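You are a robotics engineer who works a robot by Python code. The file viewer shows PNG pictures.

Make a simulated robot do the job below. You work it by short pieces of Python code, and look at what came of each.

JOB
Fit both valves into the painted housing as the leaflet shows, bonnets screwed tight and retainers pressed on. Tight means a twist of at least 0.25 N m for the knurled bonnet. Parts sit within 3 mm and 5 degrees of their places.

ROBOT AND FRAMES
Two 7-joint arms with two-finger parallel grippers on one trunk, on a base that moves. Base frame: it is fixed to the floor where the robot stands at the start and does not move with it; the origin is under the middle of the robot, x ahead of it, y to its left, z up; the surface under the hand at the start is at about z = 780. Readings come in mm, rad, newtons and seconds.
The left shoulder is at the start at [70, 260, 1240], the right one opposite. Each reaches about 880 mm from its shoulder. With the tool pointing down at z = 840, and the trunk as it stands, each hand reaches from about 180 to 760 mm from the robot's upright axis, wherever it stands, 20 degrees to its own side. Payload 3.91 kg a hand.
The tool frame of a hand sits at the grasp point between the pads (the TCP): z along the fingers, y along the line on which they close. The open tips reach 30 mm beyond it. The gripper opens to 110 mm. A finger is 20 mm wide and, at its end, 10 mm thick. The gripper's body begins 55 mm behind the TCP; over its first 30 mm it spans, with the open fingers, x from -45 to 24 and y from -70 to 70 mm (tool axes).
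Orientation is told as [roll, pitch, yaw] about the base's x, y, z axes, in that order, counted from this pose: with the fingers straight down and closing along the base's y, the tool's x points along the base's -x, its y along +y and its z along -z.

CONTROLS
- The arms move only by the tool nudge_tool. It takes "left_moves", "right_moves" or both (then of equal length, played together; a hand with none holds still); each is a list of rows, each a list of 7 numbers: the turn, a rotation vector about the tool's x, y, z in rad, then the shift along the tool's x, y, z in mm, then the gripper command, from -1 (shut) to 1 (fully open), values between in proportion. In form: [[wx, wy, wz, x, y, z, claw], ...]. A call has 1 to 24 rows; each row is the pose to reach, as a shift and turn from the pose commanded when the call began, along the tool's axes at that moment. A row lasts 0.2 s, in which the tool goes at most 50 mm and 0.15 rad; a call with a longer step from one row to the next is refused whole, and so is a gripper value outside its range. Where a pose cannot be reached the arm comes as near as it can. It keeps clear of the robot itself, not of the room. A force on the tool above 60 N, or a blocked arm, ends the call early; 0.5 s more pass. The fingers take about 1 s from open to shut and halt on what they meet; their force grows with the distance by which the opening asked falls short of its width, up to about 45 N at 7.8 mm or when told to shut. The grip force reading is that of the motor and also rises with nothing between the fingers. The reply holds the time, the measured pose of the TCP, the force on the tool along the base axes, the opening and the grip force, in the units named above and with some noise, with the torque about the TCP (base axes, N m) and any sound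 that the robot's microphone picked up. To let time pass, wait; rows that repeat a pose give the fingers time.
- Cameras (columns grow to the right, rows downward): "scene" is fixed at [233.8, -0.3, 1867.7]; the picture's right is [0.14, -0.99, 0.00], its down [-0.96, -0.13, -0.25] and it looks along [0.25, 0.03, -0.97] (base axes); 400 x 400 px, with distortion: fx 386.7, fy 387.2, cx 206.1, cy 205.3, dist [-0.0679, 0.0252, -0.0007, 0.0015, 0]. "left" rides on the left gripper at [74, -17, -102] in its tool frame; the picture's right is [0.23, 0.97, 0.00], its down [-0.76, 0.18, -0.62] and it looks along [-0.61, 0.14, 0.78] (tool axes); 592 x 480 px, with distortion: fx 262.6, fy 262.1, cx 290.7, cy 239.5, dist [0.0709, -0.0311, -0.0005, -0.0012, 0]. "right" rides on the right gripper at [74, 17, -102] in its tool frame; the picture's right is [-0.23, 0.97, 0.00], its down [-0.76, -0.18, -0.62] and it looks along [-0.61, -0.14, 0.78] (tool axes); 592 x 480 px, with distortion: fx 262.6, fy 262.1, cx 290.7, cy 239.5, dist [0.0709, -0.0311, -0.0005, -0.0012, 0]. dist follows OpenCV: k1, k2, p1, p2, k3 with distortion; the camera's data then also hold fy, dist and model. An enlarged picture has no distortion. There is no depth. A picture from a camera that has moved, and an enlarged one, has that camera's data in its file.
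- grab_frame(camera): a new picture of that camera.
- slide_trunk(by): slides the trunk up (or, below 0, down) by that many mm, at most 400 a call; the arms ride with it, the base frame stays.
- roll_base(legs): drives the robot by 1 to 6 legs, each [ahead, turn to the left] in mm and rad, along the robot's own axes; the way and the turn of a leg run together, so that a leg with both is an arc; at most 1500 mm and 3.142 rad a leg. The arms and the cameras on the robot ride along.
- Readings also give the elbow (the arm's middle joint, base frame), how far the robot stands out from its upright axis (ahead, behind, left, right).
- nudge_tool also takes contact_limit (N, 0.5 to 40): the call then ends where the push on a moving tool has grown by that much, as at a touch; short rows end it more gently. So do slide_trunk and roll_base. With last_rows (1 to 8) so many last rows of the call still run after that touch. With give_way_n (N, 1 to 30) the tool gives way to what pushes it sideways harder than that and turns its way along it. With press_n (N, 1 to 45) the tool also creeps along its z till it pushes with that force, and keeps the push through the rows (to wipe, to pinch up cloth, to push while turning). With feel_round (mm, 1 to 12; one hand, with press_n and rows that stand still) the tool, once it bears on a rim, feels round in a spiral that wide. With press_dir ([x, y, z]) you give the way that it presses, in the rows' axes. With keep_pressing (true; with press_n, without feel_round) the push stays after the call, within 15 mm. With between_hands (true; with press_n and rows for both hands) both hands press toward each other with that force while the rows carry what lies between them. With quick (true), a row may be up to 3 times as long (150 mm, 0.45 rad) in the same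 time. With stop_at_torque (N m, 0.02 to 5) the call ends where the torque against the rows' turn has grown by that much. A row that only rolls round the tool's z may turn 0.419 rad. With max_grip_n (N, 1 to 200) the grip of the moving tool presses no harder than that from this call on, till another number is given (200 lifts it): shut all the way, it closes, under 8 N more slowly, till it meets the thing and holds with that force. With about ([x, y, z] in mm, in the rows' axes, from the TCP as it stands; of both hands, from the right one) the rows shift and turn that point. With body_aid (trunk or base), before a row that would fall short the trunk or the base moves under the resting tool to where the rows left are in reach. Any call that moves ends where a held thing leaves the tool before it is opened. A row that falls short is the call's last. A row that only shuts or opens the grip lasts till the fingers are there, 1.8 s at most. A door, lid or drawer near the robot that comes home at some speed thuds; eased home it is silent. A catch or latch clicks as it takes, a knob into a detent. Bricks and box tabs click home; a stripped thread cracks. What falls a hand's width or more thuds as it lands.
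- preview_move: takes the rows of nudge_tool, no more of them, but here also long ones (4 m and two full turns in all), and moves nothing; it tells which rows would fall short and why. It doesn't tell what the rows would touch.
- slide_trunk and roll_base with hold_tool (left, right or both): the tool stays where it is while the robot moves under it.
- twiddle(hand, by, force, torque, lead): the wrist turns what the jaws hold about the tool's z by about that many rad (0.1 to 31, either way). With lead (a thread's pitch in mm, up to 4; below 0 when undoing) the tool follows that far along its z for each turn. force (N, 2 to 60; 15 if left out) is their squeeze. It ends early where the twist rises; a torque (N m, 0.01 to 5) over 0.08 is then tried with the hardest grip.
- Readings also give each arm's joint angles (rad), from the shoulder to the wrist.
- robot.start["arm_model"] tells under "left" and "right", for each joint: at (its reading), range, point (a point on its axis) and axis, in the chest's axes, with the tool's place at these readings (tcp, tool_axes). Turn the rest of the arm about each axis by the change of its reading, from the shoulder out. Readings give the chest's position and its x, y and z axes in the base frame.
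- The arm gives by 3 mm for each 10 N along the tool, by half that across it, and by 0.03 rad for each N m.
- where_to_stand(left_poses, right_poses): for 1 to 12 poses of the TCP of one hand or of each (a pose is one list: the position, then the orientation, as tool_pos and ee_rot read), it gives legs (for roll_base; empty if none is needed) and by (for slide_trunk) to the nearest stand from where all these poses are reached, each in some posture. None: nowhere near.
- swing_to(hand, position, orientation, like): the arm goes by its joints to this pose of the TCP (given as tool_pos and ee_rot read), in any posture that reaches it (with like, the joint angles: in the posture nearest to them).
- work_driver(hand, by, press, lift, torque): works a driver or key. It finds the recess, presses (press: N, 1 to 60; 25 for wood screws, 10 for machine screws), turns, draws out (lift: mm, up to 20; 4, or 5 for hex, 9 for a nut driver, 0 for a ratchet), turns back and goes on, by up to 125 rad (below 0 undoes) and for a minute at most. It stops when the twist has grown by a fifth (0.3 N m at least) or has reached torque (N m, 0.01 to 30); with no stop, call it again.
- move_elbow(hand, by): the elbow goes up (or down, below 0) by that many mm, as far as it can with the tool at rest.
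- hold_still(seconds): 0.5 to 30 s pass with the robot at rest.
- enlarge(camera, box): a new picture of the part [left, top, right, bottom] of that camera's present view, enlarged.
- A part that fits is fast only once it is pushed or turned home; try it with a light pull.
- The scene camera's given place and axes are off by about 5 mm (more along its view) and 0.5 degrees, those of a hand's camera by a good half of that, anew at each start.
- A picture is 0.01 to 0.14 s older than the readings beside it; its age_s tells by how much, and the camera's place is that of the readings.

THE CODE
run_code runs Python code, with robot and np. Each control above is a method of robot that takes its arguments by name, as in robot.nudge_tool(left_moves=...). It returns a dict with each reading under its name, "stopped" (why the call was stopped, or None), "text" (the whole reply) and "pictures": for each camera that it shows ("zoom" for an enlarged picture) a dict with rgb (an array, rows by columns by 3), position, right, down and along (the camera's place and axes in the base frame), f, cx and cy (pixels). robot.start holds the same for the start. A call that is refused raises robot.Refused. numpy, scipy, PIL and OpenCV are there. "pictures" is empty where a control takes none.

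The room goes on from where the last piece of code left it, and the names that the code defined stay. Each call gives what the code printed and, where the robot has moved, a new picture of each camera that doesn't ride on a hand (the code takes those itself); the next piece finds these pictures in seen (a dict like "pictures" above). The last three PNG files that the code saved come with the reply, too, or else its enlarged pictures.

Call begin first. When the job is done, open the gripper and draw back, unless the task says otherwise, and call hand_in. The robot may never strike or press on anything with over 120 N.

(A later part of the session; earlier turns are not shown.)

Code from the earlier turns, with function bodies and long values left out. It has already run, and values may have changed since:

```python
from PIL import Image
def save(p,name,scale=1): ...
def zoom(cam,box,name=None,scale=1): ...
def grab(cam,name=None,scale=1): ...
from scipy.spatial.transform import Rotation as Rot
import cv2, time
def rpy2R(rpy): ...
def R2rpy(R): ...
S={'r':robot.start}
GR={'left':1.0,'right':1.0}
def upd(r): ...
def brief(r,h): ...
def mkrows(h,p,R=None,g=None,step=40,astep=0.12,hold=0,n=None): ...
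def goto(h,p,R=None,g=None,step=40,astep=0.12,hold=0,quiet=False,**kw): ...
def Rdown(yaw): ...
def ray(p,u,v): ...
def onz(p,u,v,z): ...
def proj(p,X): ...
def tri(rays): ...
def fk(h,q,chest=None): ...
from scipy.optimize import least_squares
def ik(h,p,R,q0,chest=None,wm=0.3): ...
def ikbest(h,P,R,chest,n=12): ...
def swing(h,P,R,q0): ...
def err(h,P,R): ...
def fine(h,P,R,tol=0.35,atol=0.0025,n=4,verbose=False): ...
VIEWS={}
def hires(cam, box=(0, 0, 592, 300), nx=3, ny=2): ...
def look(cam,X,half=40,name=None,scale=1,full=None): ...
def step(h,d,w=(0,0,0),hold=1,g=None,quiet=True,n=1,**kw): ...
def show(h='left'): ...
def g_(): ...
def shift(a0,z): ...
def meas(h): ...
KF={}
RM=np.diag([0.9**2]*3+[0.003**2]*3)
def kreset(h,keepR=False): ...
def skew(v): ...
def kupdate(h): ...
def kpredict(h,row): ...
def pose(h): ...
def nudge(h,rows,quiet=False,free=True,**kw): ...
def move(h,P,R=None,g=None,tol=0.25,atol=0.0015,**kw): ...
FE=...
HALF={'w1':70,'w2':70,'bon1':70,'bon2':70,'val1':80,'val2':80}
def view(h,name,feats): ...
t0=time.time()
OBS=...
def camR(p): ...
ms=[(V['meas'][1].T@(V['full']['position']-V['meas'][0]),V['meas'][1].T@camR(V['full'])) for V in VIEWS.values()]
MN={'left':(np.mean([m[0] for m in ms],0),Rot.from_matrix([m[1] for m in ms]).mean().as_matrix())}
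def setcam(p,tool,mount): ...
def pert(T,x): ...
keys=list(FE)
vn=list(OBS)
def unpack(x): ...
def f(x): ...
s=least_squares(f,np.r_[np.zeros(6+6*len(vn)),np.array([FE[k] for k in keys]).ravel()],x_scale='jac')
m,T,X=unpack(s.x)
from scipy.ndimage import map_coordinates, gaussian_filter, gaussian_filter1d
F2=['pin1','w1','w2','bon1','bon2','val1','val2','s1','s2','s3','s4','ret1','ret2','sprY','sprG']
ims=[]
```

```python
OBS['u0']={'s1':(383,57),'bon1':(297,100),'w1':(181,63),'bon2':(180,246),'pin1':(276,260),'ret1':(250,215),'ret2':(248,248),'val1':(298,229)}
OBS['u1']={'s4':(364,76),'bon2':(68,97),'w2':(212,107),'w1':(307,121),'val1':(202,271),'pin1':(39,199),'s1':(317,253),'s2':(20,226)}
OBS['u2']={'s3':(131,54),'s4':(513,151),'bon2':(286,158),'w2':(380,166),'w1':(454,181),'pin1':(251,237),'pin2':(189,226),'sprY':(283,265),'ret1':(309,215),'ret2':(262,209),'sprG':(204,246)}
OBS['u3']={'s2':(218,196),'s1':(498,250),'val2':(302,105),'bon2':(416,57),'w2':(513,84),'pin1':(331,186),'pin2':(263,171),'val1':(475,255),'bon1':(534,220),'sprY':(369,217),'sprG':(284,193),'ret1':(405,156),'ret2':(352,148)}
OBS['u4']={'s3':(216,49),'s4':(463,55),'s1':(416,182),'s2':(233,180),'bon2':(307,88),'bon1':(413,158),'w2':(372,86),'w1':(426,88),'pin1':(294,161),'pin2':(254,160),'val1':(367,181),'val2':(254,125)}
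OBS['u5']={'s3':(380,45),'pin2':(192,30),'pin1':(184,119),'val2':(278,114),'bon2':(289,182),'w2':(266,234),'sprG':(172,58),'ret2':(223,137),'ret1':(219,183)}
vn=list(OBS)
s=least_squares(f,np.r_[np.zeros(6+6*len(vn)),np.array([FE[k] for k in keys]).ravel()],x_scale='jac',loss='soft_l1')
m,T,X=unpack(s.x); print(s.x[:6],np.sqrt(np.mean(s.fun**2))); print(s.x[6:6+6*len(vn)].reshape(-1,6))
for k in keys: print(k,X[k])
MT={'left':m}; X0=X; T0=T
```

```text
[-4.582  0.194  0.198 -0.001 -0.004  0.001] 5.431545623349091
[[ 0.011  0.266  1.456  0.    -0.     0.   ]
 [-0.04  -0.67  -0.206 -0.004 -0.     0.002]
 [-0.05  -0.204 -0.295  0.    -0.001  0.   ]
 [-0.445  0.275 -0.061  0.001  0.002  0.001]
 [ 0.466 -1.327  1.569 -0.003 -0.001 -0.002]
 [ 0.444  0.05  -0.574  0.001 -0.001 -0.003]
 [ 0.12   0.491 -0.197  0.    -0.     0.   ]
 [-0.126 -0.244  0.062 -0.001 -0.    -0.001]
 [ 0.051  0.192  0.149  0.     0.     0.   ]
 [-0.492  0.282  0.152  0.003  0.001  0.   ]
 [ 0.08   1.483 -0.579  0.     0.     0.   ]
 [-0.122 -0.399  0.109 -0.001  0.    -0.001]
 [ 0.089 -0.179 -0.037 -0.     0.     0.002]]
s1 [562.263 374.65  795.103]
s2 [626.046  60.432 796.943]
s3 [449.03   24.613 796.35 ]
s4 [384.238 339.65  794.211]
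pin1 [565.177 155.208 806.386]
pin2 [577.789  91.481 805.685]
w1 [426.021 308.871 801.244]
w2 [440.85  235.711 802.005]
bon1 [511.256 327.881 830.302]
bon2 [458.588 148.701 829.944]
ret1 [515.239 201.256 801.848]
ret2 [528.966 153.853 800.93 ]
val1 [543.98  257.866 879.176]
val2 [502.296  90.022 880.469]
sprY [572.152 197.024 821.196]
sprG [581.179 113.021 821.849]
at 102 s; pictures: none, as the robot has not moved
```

```python
for v in vn:
    c=setcam(VIEWS[v]['full'],T[v],m)
    for k in OBS[v]:
        e=proj(c,X[k])[0]-OBS[v][k]
        if np.linalg.norm(e)>2: print(v,k,e)
def circ(C,r,th): return np.array(C)+r*np.stack([np.cos(th),np.sin(th),0*th],1)
def edgepts(c,C,r,tol,n=60,side=None,pol=0,minG=3.0,chan=None):
    """radial edge search round a level circle; returns pixel coords"""
    img=c['rgb'].astype(np.float32); H,W=img.shape[:2]
    th=np.linspace(0,2*np.pi,n,endpoint=False)
    if side is not None:
        a=np.arctan2(C[1]-c['position'][1],C[0]-c['position'][0])
        th=th[np.cos(th-a)*side>-0.05]
    a=proj(c,circ(C,r-tol,th)); b=proj(c,circ(C,r+tol,th)); out=[]
    for A,B in zip(a,b):
        if min(A[0],B[0],A[1],B[1])<2 or max(A[0],B[0])>W-3 or max(A[1],B[1])>H-3: continue
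        L=np.linalg.norm(B-A); N=max(12,int(L*4)); t=np.linspace(0,1,N); P=A+t[:,None]*(B-A)
        pr=np.stack([map_coordinates(img[...,j],[P[:,1],P[:,0]],order=1) for j in range(3)],1)
        ds=L/(N-1); g=gaussian_filter1d(pr,1.0/ds,axis=0,order=1,mode='nearest')/ds
        G=np.linalg.norm(g,axis=1) if pol==0 else np.maximum(0,pol*(g@(np.ones(3)/1.73 if chan is None else np.array(chan))))
        i=int(np.argmax(G))
        if 0<i<N-1 and G[i]>minG: out.append(P[i])
    return np.array(out).reshape(-1,2)
def camrays(c,uv):
    if c.get('dist') is not None:
        K=np.array([[c['f'],0,c['cx']],[0,c['fy'],c['cy']],[0,0,1.]]); xy=cv2.undistortPoints(uv[:,None].astype(float),K,np.array(c['dist'],float))[:,0]
    else: xy=(uv-[c['cx'],c['cy']])/c['f']
    return np.c_[xy,np.ones(len(xy))]
def circres(d,o,Rc,C,r):
    D=d@Rc.T; s=(C[2]-o[2])/D[:,2]; P=o+D*s[:,None]
    return np.hypot(P[:,0]-C[0],P[:,1]-C[1])-r
def draw(c,circles=(),pts=(),scale=1):
    im=cv2.resize(c['rgb'],None,fx=scale,fy=scale,interpolation=cv2.INTER_CUBIC).copy()
    for C,r in circles:
        for u,v in proj(c,circ(C,r,np.linspace(0,2*np.pi,48,endpoint=False))) if r>0 else proj(c,C):
            if abs(u)<5000 and abs(v)<5000: cv2.circle(im,(int(round((u+.5)*scale-.5)),int(round((v+.5)*scale-.5))),1 if r>0 else 3,(0,255,0) if r>0 else (255,0,255),-1)
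    for u,v in pts: cv2.circle(im,(int(round((u+.5)*scale-.5)),int(round((v+.5)*scale-.5))),1,(255,0,0),-1)
    return im
def sheet(ims,name,nc=2,size=(592,480)):
    ims=[cv2.resize(i,size) for i in ims]
    while len(ims)%nc: ims.append(ims[0]*0)
    Image.fromarray(np.vstack([np.hstack(ims[j:j+nc]) for j in range(0,len(ims),nc)])).save(name)
def vc(v,k): return setcam(VIEWS[v]['z'][k],T0[v],MT['left'])
sheet([draw(vc('t3','bon2'),[(X['bon2'],4),(X['bon2'],7),(X['bon2']-[0,0,10],26)]),draw(vc('t3','w2'),[(X['w2'],28),(X['w2'],20)]),draw(vc('t3','val2'),[(X['val2'],3.5),(X['val2']-[0,0,82],17)]),draw(vc('t3','pin1'),[(X['pin1'],6),(X['ret2'],13),(X['sprY'],11),(X['sprG'],11)])],'a.png')
```

```text
t1 bon1 [-2.377 -1.224]
t5 s1 [-1.742  2.207]
u0 bon2 [-1.147  2.812]
u1 pin1 [71.584 10.135]
u2 bon2 [-1.671 -1.315]
u2 sprY [ 0.222 -2.305]
u3 val1 [-0.032  2.196]
at 102 s; pictures: a.png
```

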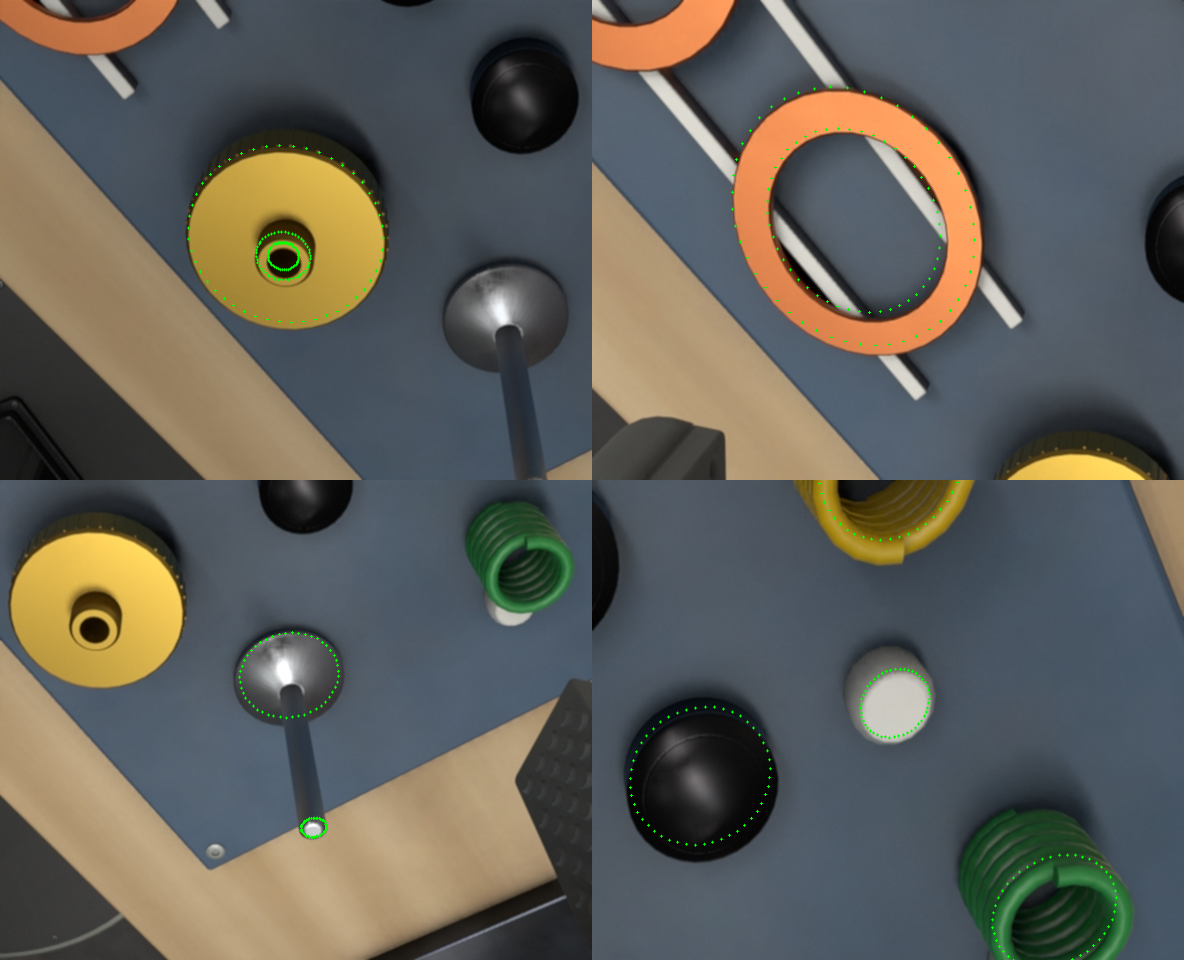

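```python
# circles: name -> (zoom key, centre key, z, r, pol, chan, side)
warm=np.array([1,0.3,-1])/1.45
CI={}
for k in ('w1','w2'):
    CI[k+'o']=dict(k=k,xy=X0[k][:2],z=801.5,r=28.3,pol=-1,chan=warm,side=1,tol=2.5)
    CI[k+'i']=dict(k=k,xy=X0[k][:2],z=801.5,r=20.3,pol=1,chan=warm,side=-1,tol=2.5)
for k in ('bon1','bon2'):
    CI[k+'t']=dict(k=k,xy=X0[k][:2],z=821,r=26,pol=-1,chan=[.8,.6,0],side=None,tol=2.8)
    CI[k+'h']=dict(k=k,xy=X0[k][:2],z=830.5,r=4,pol=1,chan=[.8,.6,0],side=None,tol=1.8)
CI['pin1']=dict(k='pin1',xy=X0['pin1'][:2],z=806.5,r=6,pol=-1,chan=None,side=None,tol=1.8)
for k in ('s1','s2','s3','s4'): CI[k]=dict(k=k,xy=X0[k][:2],z=795.5,r=4,pol=-1,chan=None,side=None,tol=2)
for k in ('val1','val2'): CI[k+'t']=dict(k=k,xy=X0[k][:2],z=880,r=2.5,pol=-1,chan=None,side=None,tol=1.5)
def extract(CI,vn,T,m,tolf=1.0):
    E=[]
    for v in vn:
        for n,c in CI.items():
            z=VIEWS[v]['z'].get(c['k'])
            if z is None: continue
            cam=setcam(z,T[v],m); uv=edgepts(cam,np.r_[c['xy'],c['z']],c['r'],c['tol']*tolf,n=48 if c['r']>10 else 20,side=c['side'],pol=c['pol'],chan=c['chan'],minG=4)
            if len(uv)>=8: E.append((v,n,camrays(z,uv),uv))
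    return E
def ba(CI,vn,T,m,E,h='left',fixm=False,share=None,sig=0.25,pri=(.6,.002)):
    ks=sorted({c.get('g',c['k']) for c in CI.values()}); cn=list(CI)
    Tn={v:VIEWS[v]['est'] for v in vn}
    def un(x):
        mm=m if fixm else pert(MN[h],x[:6]); TT={v:pert(Tn[v],x[6+6*i:12+6*i]) for i,v in enumerate(vn)}; o=6+6*len(vn)
        xy=dict(zip(ks,x[o:o+2*len(ks)].reshape(-1,2))); zr=dict(zip(cn,x[o+2*len(ks):].reshape(-1,2))); return mm,TT,xy,zr
    def ff(x):
        mm,TT,xy,zr=un(x); res=[x[:3]/3,x[3:6]/0.006,(x[6:6+6*len(vn)].reshape(-1,6)/np.array([pri[0]]*3+[pri[1]]*3)).ravel()]
        cam={v:(TT[v][0]+TT[v][1]@mm[0],TT[v][1]@mm[1]) for v in vn}
        for v,n,d,_ in E:
            e=circres(d,*cam[v],np.r_[xy[CI[n].get('g',CI[n]['k'])],zr[n][0]],zr[n][1])/sig
            res.append(np.sign(e)*np.sqrt(np.log1p(e*e))*0.5)
        res.append(np.array([(zr[n][0]-CI[n]['z'])/CI[n].get('sz',10) for n in cn])); res.append(np.array([(zr[n][1]-CI[n]['r'])/CI[n].get('sr',3) for n in cn]))
        return np.concatenate(res)
    def un_(A,B): return np.r_[A[0]-B[0],Rot.from_matrix(A[1]@B[1].T).as_rotvec()]
    x0=np.r_[un_(m,MN[h]),np.concatenate([un_(T[v],Tn[v]) for v in vn]),np.concatenate([[c for c in CI.values() if c.get('g',c['k'])==k][0]['xy'] for k in ks]),np.concatenate([[CI[n]['z'],CI[n]['r']] for n in cn])]
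    s=least_squares(ff,x0,x_scale='jac',max_nfev=25); mm,TT,xy,zr=un(s.x)
    for n in cn: CI[n]['xy']=xy[CI[n].get('g',CI[n]['k'])]; CI[n]['z'],CI[n]['r']=zr[n]
    allr=np.concatenate([circres(d,TT[v][0]+TT[v][1]@mm[0],TT[v][1]@mm[1],np.r_[CI[n]['xy'],CI[n]['z']],CI[n]['r']) for v,n,d,_ in E])
    print('median edge res',np.median(abs(allr)),len(allr),'mount',s.x[:6])
    return mm,TT,s
T=dict(T0); m=MT['left']; t0=time.time()
for tf in (1.0,0.7,0.4):
    E=extract(CI,vn,T,m,tf); m,T,s=ba(CI,vn,T,m,E)
print(time.time()-t0); print(s.x[6:6+6*len(vn)].reshape(-1,6))
for n,c in CI.items(): print(n,c['xy'],round(c['z'],2),round(c['r'],2),sum(1 for e in E if e[1]==n))
cov=np.linalg.inv(s.jac.T@s.jac); print(np.sqrt(np.diag(cov))[:6])
MT['left']=m; T0=T
```

```text
median edge res 0.07155890132202236 3714 mount [-4.595  0.003  0.926 -0.002 -0.002  0.002]
median edge res 0.05474378084377207 3862 mount [-4.686  0.006  0.647 -0.002 -0.002  0.003]
median edge res 0.050885052076271364 3845 mount [-4.664 -0.002  0.475 -0.002 -0.002  0.003]
72.39095044136047
[[ 0.166  0.363  0.971  0.    -0.001  0.002]
 [ 0.011 -0.942  0.293 -0.003 -0.     0.002]
 [-0.097 -0.207 -1.094  0.001 -0.     0.002]
 [-0.259  0.339  0.156  0.002  0.003  0.001]
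 [ 0.571 -0.845  1.24  -0.003 -0.001 -0.005]
 [ 0.257  0.315 -1.334  0.001 -0.002 -0.002]
 [-0.062  0.651 -0.217 -0.    -0.002  0.002]
 [-0.019 -0.073 -0.358 -0.002 -0.001 -0.002]
 [ 0.082  0.049  0.314 -0.001 -0.     0.   ]
 [-0.302 -0.041  0.821  0.005  0.004 -0.   ]
 [ 0.108  1.14  -0.437  0.002  0.001  0.   ]
 [-0.685 -0.46   0.095 -0.002 -0.002 -0.001]
 [ 0.23  -0.287 -0.457 -0.     0.001  0.001]]
w1o [427.473 307.693] 804.48 28.62 10
w1i [427.473 307.693] 804.56 20.57 11
w2o [442.155 235.264] 804.54 28.56 12
w2i [442.155 235.264] 804.56 20.58 13
bon1t [511.813 328.006] 821.71 26.03 11
bon1h [511.813 328.006] 831.67 4.45 9
bon2t [458.653 148.546] 821.54 25.99 13
bon2h [458.653 148.546] 831.57 4.44 13
pin1 [565.325 155.336] 806.43 6.1 12
s1 [562.593 374.821] 795.45 3.88 8
s2 [626.408  59.822] 795.48 3.89 8
s3 [448.396  23.582] 795.05 3.79 8
s4 [384.504 338.64 ] 795.5 3.82 8
val1t [544.285 258.053] 879.75 2.54 12
val2t [501.841  89.754] 879.7 2.55 10
[0.306 0.332 1.989 0.001 0.001 0.003]
at 102 s; pictures: none, as the robot has not moved
```

```python
FE.update({'A':(620,-137,960),'B':(595,-250,958)}); HALF.update({'A':100,'B':110})
move('left',[500,110,1100],Rdown(-2.5))
ims=[]
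for i,(P,yaw) in enumerate((([610,-150,1090],-1.57),([600,-290,1070],-1.57),([600,-200,1070],-0.2),([665,-150,1060],-0.2),([590,-200,1080],-3.0),([610,-190,1070],-4.4))):
    move('left',P,Rdown(yaw)); V=view('left',f'h{i}',['A','B']); ims.append(V['full']['rgb'][:300]); print(list(V['z']))
Image.fromarray(np.vstack([np.hstack(ims[i:i+2]) for i in (0,2,4)])).save('a.png')
sheet([VIEWS[v]['z'][k]['rgb'] for v in ('h0','h1','h2','h3') for k in VIEWS[v]['z']][:6],'b.png')
```

```text
est [ 500.  110. 1100.] [ 0.   0.  -2.5] t=106.2 left pos=[ 499.1  109.9 1099.7] rot=[ 0.002  0.001 -2.5  ] F=[ 0.4 -0.5 -0.4] M=[-0.01  0.01  0.01] w=110.1 gf=0.2 left joints allow a turn about the tool's z of: [3.142, -2.793]
est [ 610. -150. 1090.] [ 0.    0.   -1.57] t=109.6 left pos=[ 610.3 -151.  1090.2] rot=[ 0.004  0.007 -1.568] F=[-0.1 -0.6  0.7] M=[ 0.    0.02 -0.01] w=110.1 gf=0.1 left joints allow a turn about the tool's z of: [4.538, -1.745]
['A', 'B']
est [ 600. -290. 1070.] [ 0.    0.   -1.57] t=112.1 left pos=[ 599.9 -290.7 1069.2] rot=[ 0.    -0.002 -1.568] F=[-0.9 -0.8  0.3] M=[-0.04  0.03  0.01] w=110.1 gf=0.0 left joints allow a turn about the tool's z of: [4.887, -1.571]
['B']
est [ 600. -200. 1070.] [ 0.   0.  -0.2] t=115.4 left pos=[ 600.  -201.5 1070.3] rot=[ 0.    -0.002 -0.203] F=[ 0.8 -0.2 -0.5] M=[-0.01 -0.01  0.04] w=110.1 gf=0.1 left joints allow a turn about the tool's z of: [6.109, -0.175]
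['A', 'B']
est [ 665. -150. 1060.] [ 0.   0.  -0.2] t=117.6 left pos=[ 665.8 -151.7 1060.3] rot=[ 0.    -0.002 -0.203] F=[0.2 0.8 0.1] M=[ 0.01 -0.02 -0.02] w=110.1 gf=0.0 left joints allow a turn about the tool's z of: [5.76, -0.524]
['A', 'B']
est [ 590. -200. 1080.] [ 0.  0. -3.] t=123.4 left pos=[ 588.5 -199.9 1081.1] rot=[-0.002  0.001 -3.   ] F=[ 0.3 -0.5 -0.9] M=[ 0.02 -0.02  0.01] w=110.1 gf=0.1 left joints allow a turn about the tool's z of: [3.316, -2.967]
['A', 'B']
est [ 610. -190. 1070.] [0.    0.    1.883] t=126.8 left pos=[ 610.8 -191.9 1070.2] rot=[-0.001 -0.002  1.883] F=[-0.5  0.3 -0.4] M=[-0.01  0.02 -0.03] w=110.1 gf=0.0 left joints allow a turn about the tool's z of: [1.745, -4.538]
['A', 'B']
at 127 s; pictures: scene, a.png, b.png
```

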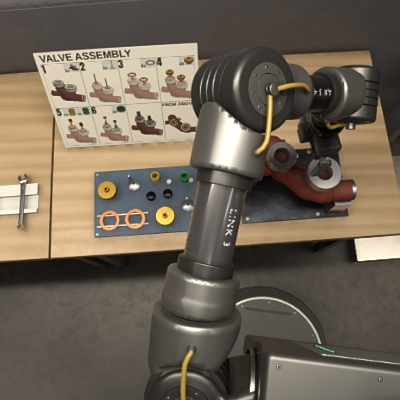

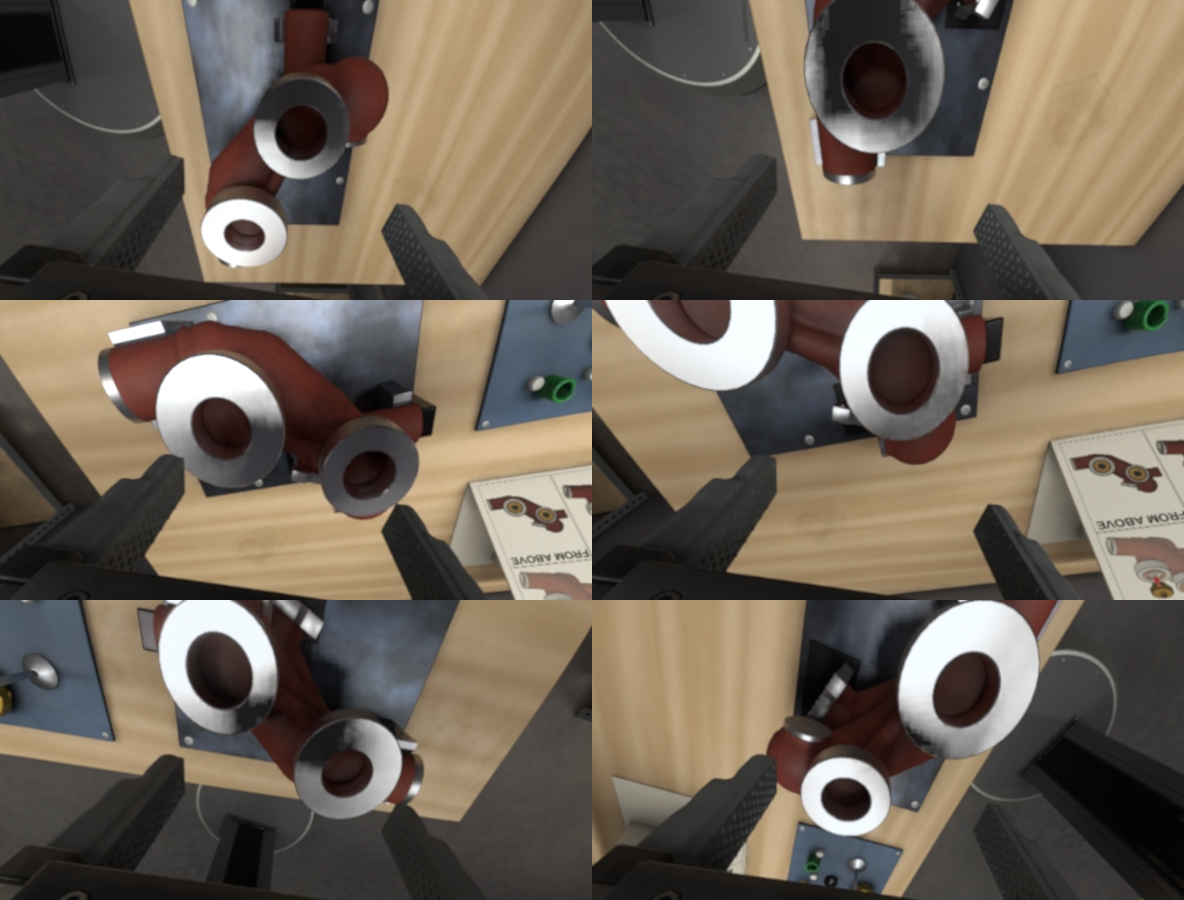

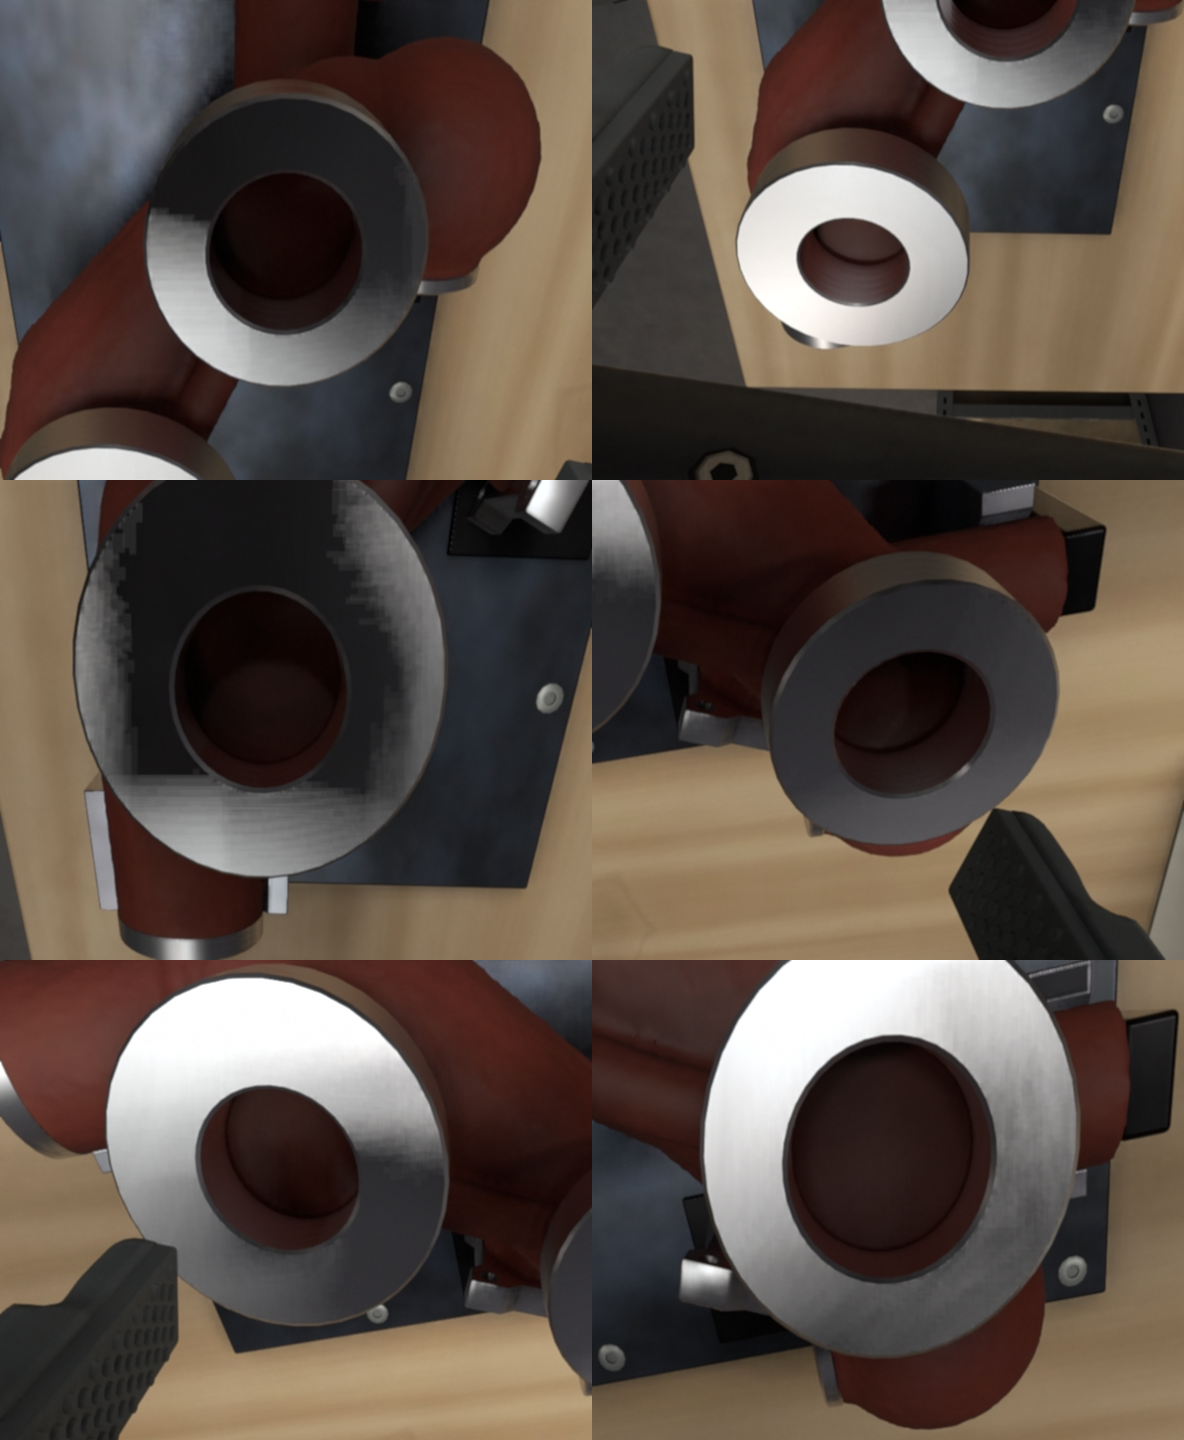

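```python
hv=[f'h{i}' for i in range(6)]
TH={v:VIEWS[v]['est'] for v in hv}
def hc(v,k=None): return setcam(VIEWS[v]['z'][k] if k else VIEWS[v]['full'],TH[v],MT['left'])
A0=tri([ray(hc('h0'),300,133),ray(hc('h2'),369,173),ray(hc('h3'),311,71),ray(hc('h4'),219,70),ray(hc('h5'),254,199)]);B0=tri([ray(hc('h0'),244,235),ray(hc('h1'),283,80),ray(hc('h2'),221,128),ray(hc('h4'),347,174),ray(hc('h5'),375,90)])
print(A0,B0)
CH={}
for k,C,ro in (('A',A0[0],36.5),('B',B0[0],43)):
    CH[k+'i']=dict(k=k,xy=C[:2],z=C[2],r=20.5,pol=1,chan=[0,.7,.7],side=None,tol=3)
    CH[k+'o']=dict(k=k,xy=C[:2],z=C[2],r=ro,pol=0,chan=None,side=None,tol=4)
for tf in (1,.6,.4):
    E=extract(CH,hv,TH,MT['left'],tf); _,TH,s=ba(CH,hv,TH,MT['left'],E,fixm=True)
print(s.x[6:6+6*len(hv)].reshape(-1,6))
for n,c in CH.items(): print(n,c['xy'],round(c['z'],2),round(c['r'],2),sum(1 for e in E if e[1]==n))
def cc(D,n): return (np.r_[D[n]['xy'],D[n]['z']],D[n]['r'])
sheet([draw(hc(v,k),[cc(CH,k+'i'),cc(CH,k+'o'),(cc(CH,k+'i')[0]-[0,0,25],20)]) for v,k in (('h0','B'),('h2','A'),('h2','B'),('h5','A'))],'a.png')
```

```text
(array([ 615.881, -139.99 ,  978.262]), [1.955616811902786, 0.7637947273039429, 1.426566673476383, 2.429318323477043, 0.6788304932697327]) (array([ 584.857, -249.511,  979.905]), [1.2805963427682179, 1.8496716332281022, 0.426044559265187, 1.3045873077758408, 1.021442282894383])
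median edge res 0.09296481020596659 957 mount [0. 0. 0. 0. 0. 0.]
median edge res 0.08862825385404705 969 mount [0. 0. 0. 0. 0. 0.]
median edge res 0.0849238783897519 967 mount [0. 0. 0. 0. 0. 0.]
[[ 0.519  0.404 -0.091  0.001 -0.001  0.002]
 [ 0.53   0.61   0.099  0.001 -0.001 -0.   ]
 [-0.565 -0.661  0.509  0.     0.    -0.001]
 [ 0.336 -0.62   0.121 -0.001 -0.    -0.001]
 [-0.726  0.05  -0.36  -0.     0.001  0.   ]
 [-0.094  0.216 -0.279 -0.     0.     0.   ]]
Ai [ 616.258 -140.885] 983.13 20.67 5
Ao [ 616.258 -140.885] 982.99 35.9 5
Bi [ 585.482 -248.752] 983.32 20.7 6
Bo [ 585.482 -248.752] 983.26 41.85 6
at 127 s; pictures: a.png
```

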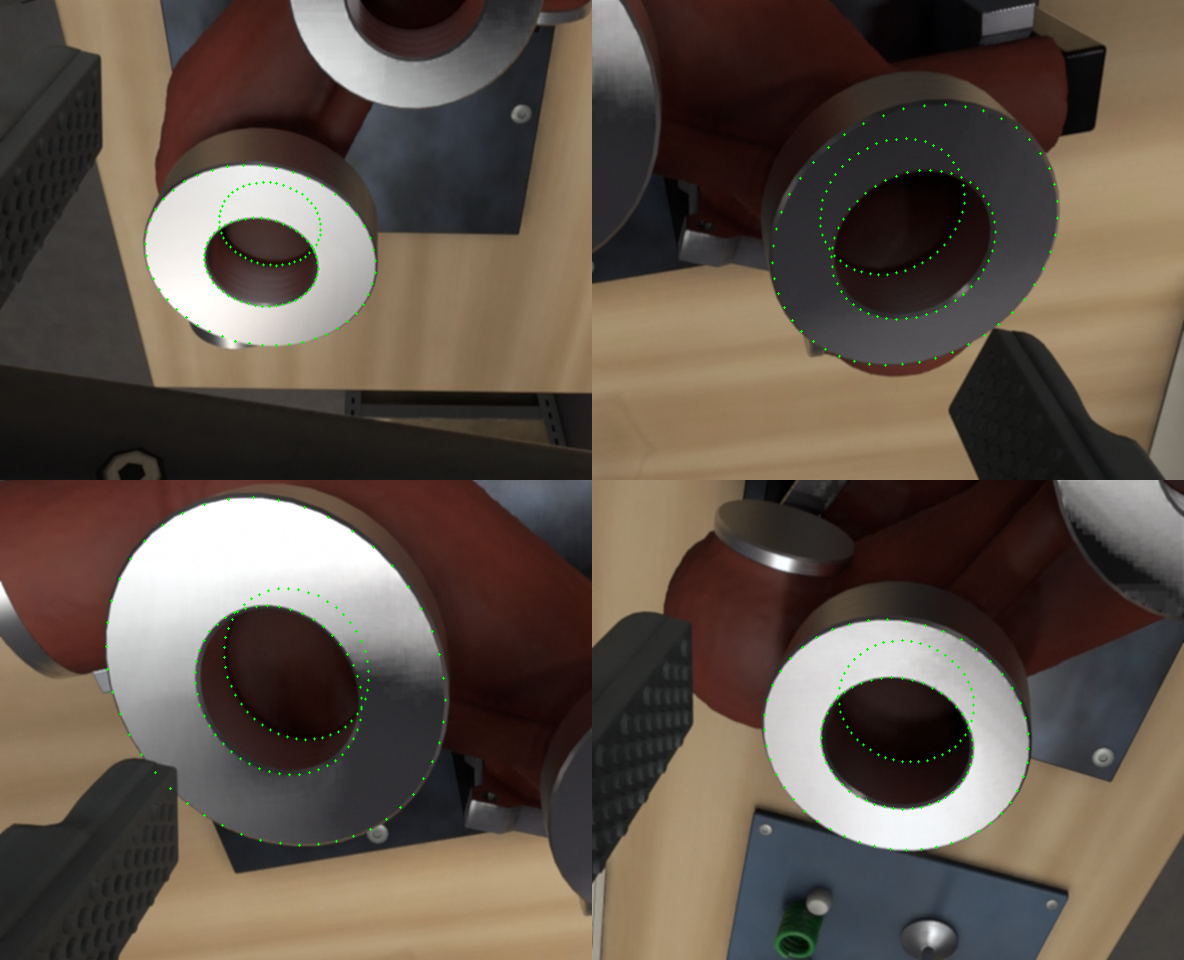

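```python
C2={}
for k in ('val1','val2'): C2[k+'r']=dict(k=k,xy=CI[k+'t']['xy'],z=797.5,r=18.8,pol=0,chan=None,side=1,tol=2)
for k in ('ret1','ret2'): C2[k]=dict(k=k,xy=X0[k][:2],z=803,r=13.5,pol=1,chan=None,side=1,tol=3)
for k in ('sprY','sprG'): C2[k]=dict(k=k,xy=X0[k][:2],z=821,r=12.5,pol=-1,chan=[.5,.5,-.7] if k=='sprY' else [-.4,.8,-.4],side=1,tol=3)
def fitfixed(C,vn,T,m,tfs=(1,.7,.5)):
    for tf in tfs:
        E=extract(C,vn,T,m,tf)
        for n,c in C.items():
            Es=[e for e in E if e[1]==n]
            def ff(x): return np.concatenate([circres(d,T[v][0]+T[v][1]@m[0],T[v][1]@m[1],x[:3],x[3]) for v,_,d,_ in Es])
            s=least_squares(ff,np.r_[c['xy'],c['z'],c['r']],loss='cauchy',f_scale=0.2); c['xy']=s.x[:2]; c['z'],c['r']=s.x[2:]; c['med']=np.median(abs(s.fun))
    for n,c in C.items(): print(n,c['xy'],round(c['z'],2),round(c['r'],2),round(c['med'],3))
fitfixed(C2,vn,T0,MT['left'])
sheet([draw(vc(v,k),[cc(C2,n),(np.r_[C2[n]['xy'],794.5],C2[n]['r'])]) for v,k,n in (('u1','val1','val1r'),('u2','ret1','ret1'),('u0','ret2','ret2'),('u2','sprY','sprY'),('u2','sprG','sprG'),('u0','val2' if 'val2' in VIEWS['u0']['z'] else 'val1','val1r'))],'a.png')
ims=[]
I=(np.zeros(3),np.eye(3))
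for sy in (-1,1):
    full=setcam(grab('left'),I,MT['left']); z=setcam(look('left',[0,sy*55,20],50,full=full),I,MT['left'])
    ims.append(draw(z,[(np.array([[sx*10,sy*y,zz] for sx in(-1,1) for y,zz in ((55,30),(65,30),(55,0))]),0)]))
sheet(ims,'b.png')
```

```text
val1r [544.564 258.059] 798.64 19.11 0.067
val2r [501.994  89.794] 798.24 19.16 0.058
ret1 [515.249 201.159] 804.98 13.86 0.039
ret2 [528.916 154.035] 804.96 13.86 0.034
sprY [571.904 196.876] 823.73 12.45 0.108
sprG [581.705 111.875] 824.84 12.26 0.066
at 127 s; pictures: a.png, b.png
```

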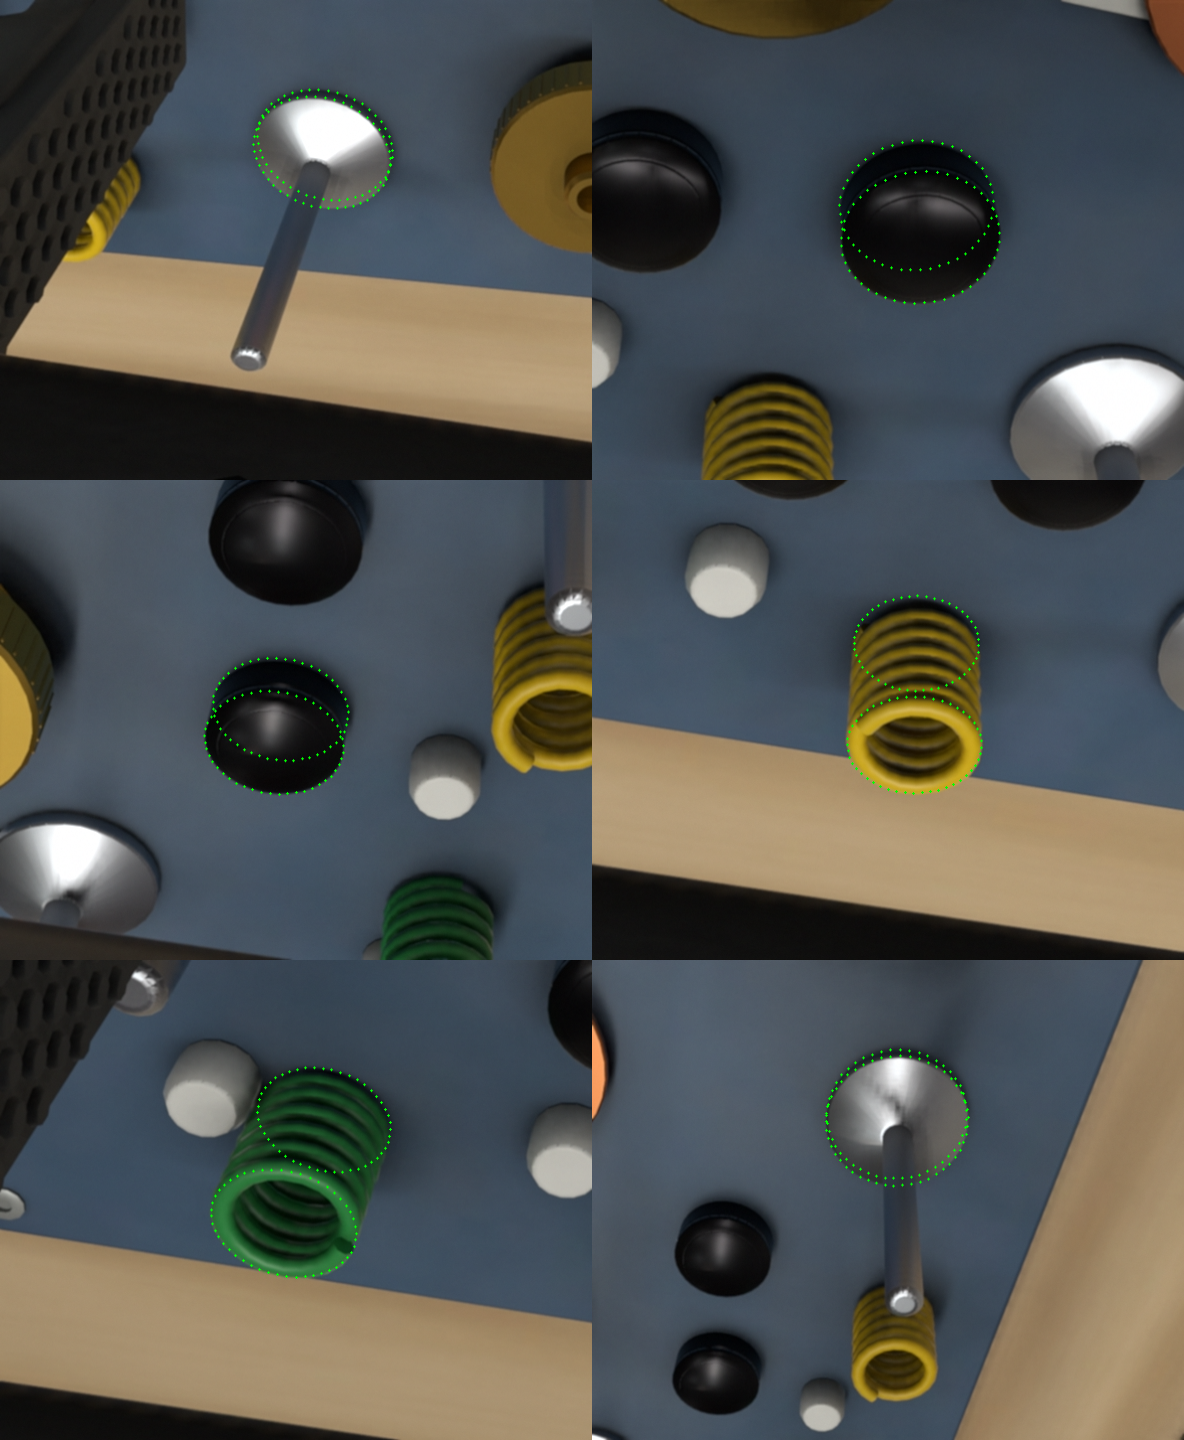

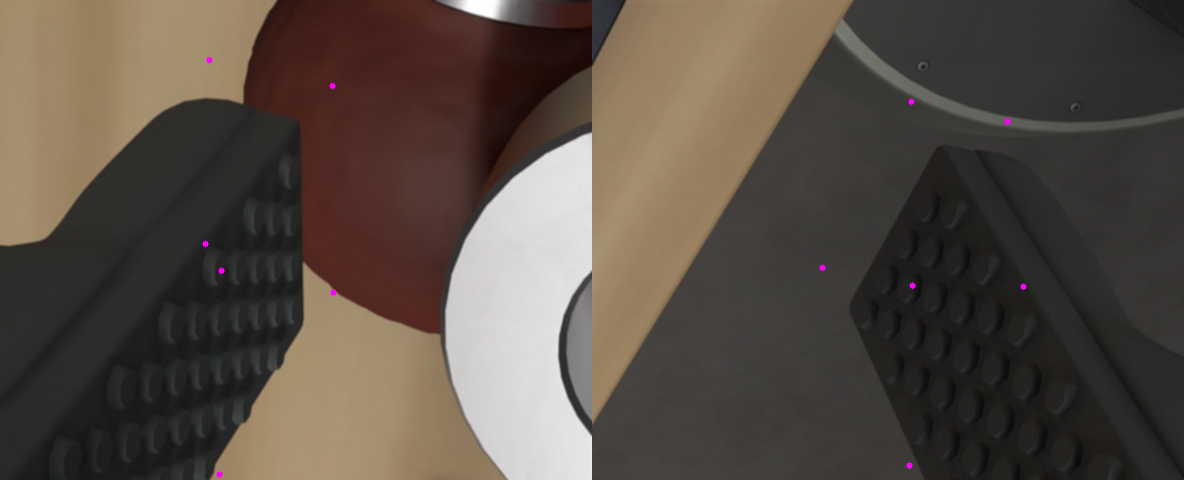

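```python
for sy,pts in ((-1,[(300,119),(303,326)]),(1,[(351,145),(257,308)])):
    full=setcam(grab('left'),I,MT['left']); z=setcam(look('left',[0,sy*55,20],50,full=full),I,MT['left']); H=z['rgb'].shape[0]
    for u,v in pts:
        o,d=ray(z,u,v*H/480); print(sy,H,o+d*(sy*55-o[1])/d[1])
PA=np.array([616.3,-140.9,983.1]); PB=np.array([585.5,-248.8,983.2])
move('left',[585,-225,1060],Rdown(-1.57),g=-1)
move('left',PB+[0,31.5,42],Rdown(-1.57))
r=step('left',[0,0,-22],n=22,hold=0,quiet=False,contact_limit=3)
r=upd(robot.hold_still(seconds=0.6)); brief(r,'left')
grab('left','a.png',2);
```

```text
-1 483 [ 10.521 -55.     21.348]
-1 483 [ -8.544 -55.     21.052]
1 483 [10.473 55.    21.138]
1 483 [-8.877 55.    21.626]
est [ 585.109 -224.968 1059.948] [-0.   -0.   -1.57] t=132.1 left pos=[ 585.4 -224.9 1059.8] rot=[-0.002 -0.001 -1.572] F=[-0.3  0.2  0.2] M=[-0.01  0.01  0.  ] w=0.1 gf=31.5 left joints allow a turn about the tool's z of: [4.712, -1.571]
est [ 585.5 -217.3 1025.2] [ 0.    0.   -1.57] t=133.6 left pos=[ 586.  -218.  1026.2] rot=[-0.001 -0.001 -1.575] F=[-0.2 -0.7  0. ] M=[-0.01 -0.05  0.  ] w=0.1 gf=32.5 left joints allow a turn about the tool's z of: [4.712, -1.571]
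t=138.4 left pos=[ 585.5 -217.8 1005.7] rot=[-0.003 -0.001 -1.575] F=[-0.1  0.   0.6] M=[0.   0.05 0.01] w=0.1 gf=32.2 STOP: stopped in row 22 (left hand): the force on the tool changed by as much as was asked; the commanded pose now lies on the row's line, as far along as the tool got left joints allow a turn about the tool's z of: [4.712, -1.571] | stopped in row 22 (left hand): the force on the tool changed by as much as was asked; the commanded pose now lies on the row's line, as far along as the tool got
t=139.1 left pos=[ 584.  -218.  1005.9] rot=[-0.001 -0.001 -1.575] F=[0.8 0.9 0.1] M=[-0.01 -0.04  0.01] w=0.1 gf=31.8
at 139 s; pictures: scene, a.png
```

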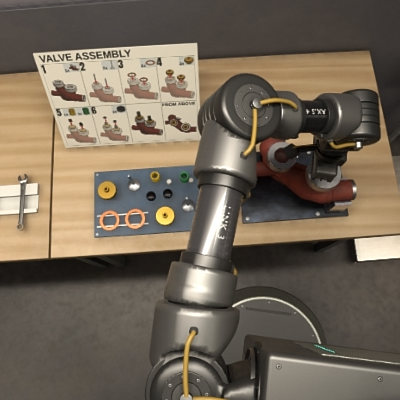

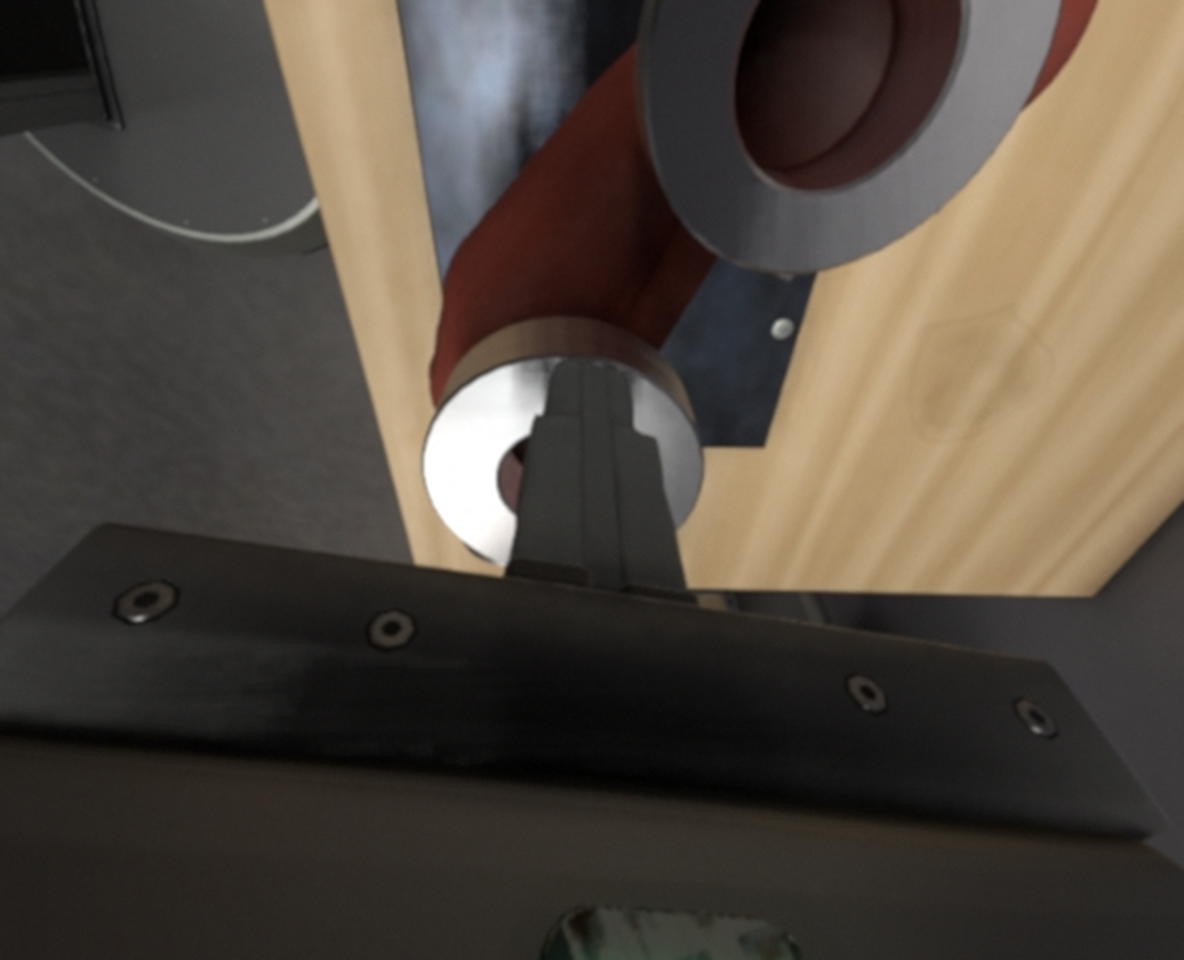

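```python
MT['left']=(MT['left'][0]+[0,0,8.0],MT['left'][1]); print(MT['left'])
for D in (CI,C2,CH):
    for c in D.values(): c['z']-=8
PA[2]=975.3; PB[2]=975.3; ZT=786.3; TIP=30
step('left',[0,0,40],n=2)
def gw(w): return w/55.0-1
YW=-1.57
move('left',[580,-100,1090],Rdown(YW),g=gw(36))
V2=np.array([501.9,89.8]); V1=np.array([544.4,258.05])
move('left',[*V2,1050],Rdown(YW))
move('left',[*V2,915],Rdown(YW))
def cam_now(h,X,half=60,frame='base',full=None):
    tool=pose(h) if frame=='base' else I
    if full is None: full=grab(h)
    fc=setcam(full,tool,MT[h]); z=look(h,X,half,full=fc); return setcam(z,tool,MT[h])
def fitc(cam,C0,circs,tols=(2.5,1.2,0.7),sz=None,n=72,mask=None,verbose=True):
    """circs: list of (dz,r,pol,chan,side); solves for the common centre; circles are normal to the frame's z"""
    C=np.array(C0,float); o=np.array(cam['position']); Rc=camR(cam)
    for tol in tols:
        ds=[];uvs=[]
        for dz,r,pol,chan,side in circs:
            uv=edgepts(cam,C+[0,0,dz],r,min(tol,r*0.45),n=n if r>8 else n//3,side=side,pol=pol,chan=chan,minG=3)
            if mask is not None and len(uv): uv=uv[mask(uv)]
            uvs.append(uv); ds.append(camrays(cam,uv) if len(uv) else np.zeros((0,3)))
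        def ff(x):
            e=np.concatenate([circres(d,o,Rc,x+[0,0,c[0]],c[1]) for d,c in zip(ds,circs)])
            e=np.sign(e)*np.sqrt(np.log1p((e/(0.15*tol+0.05))**2))
            return np.r_[e,(x[2]-C0[2])/(sz if sz else 50)]
        s=least_squares(ff,C,diff_step=None,x_scale=1.0); C=s.x
    e=np.concatenate([circres(d,o,Rc,C+[0,0,c[0]],c[1]) for d,c in zip(ds,circs)])
    if verbose: print('   fit',C,'inliers',int((abs(e)<0.2).sum()),'of',len(e))
    return C,draw(cam,[(C+[0,0,c[0]],c[1]) for c in circs],np.vstack(uvs))
c=cam_now('left',[*V2,830],70)
Ct,im=fitc(c,[*V2,871.7],[(0,2.55,-1,None,None)],sz=0.05,tols=(1.5,1,.6))
Ch,im2=fitc(c,[*V2,790.4],[(0,19.13,0,None,None)],sz=0.1)
sheet([im,im2],'a.png')
```

```text
(array([ 69.336, -17.002, -93.525]), array([[ 0.224, -0.761, -0.609],
       [ 0.974,  0.174,  0.141],
       [-0.002, -0.625,  0.781]]))
est [ 580. -100. 1090.] [ 0.    0.   -1.57] t=142.0 left pos=[ 580.2  -99.8 1089.5] rot=[-0.002  0.002 -1.565] F=[ 0.   0.  -0.8] M=[-0.01  0.01  0.  ] w=36.2 gf=0.1 left joints allow a turn about the tool's z of: [4.538, -1.571]
est [ 501.9   89.8 1050. ] [ 0.    0.   -1.57] t=144.5 left pos=[ 501.5   90.3 1049.5] rot=[-0.002  0.002 -1.565] F=[0.4 0.2 0.2] M=[0.   0.01 0.02] w=36.2 gf=0.1 left joints allow a turn about the tool's z of: [4.189, -1.745]
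est [501.9  89.8 915. ] [ 0.    0.   -1.57] t=147.0 left pos=[503.5  90.5 914.8] rot=[ 0.     0.001 -1.573] F=[-0.3  0.1  0.7] M=[ 0.05 -0.02  0.01] w=36.2 gf=0.1 left joints allow a turn about the tool's z of: [4.014, -1.92]
   fit [502.082  89.587 871.701] inliers 10 of 17
   fit [501.693  87.493 790.364] inliers 30 of 62
at 147 s; pictures: scene, a.png
```

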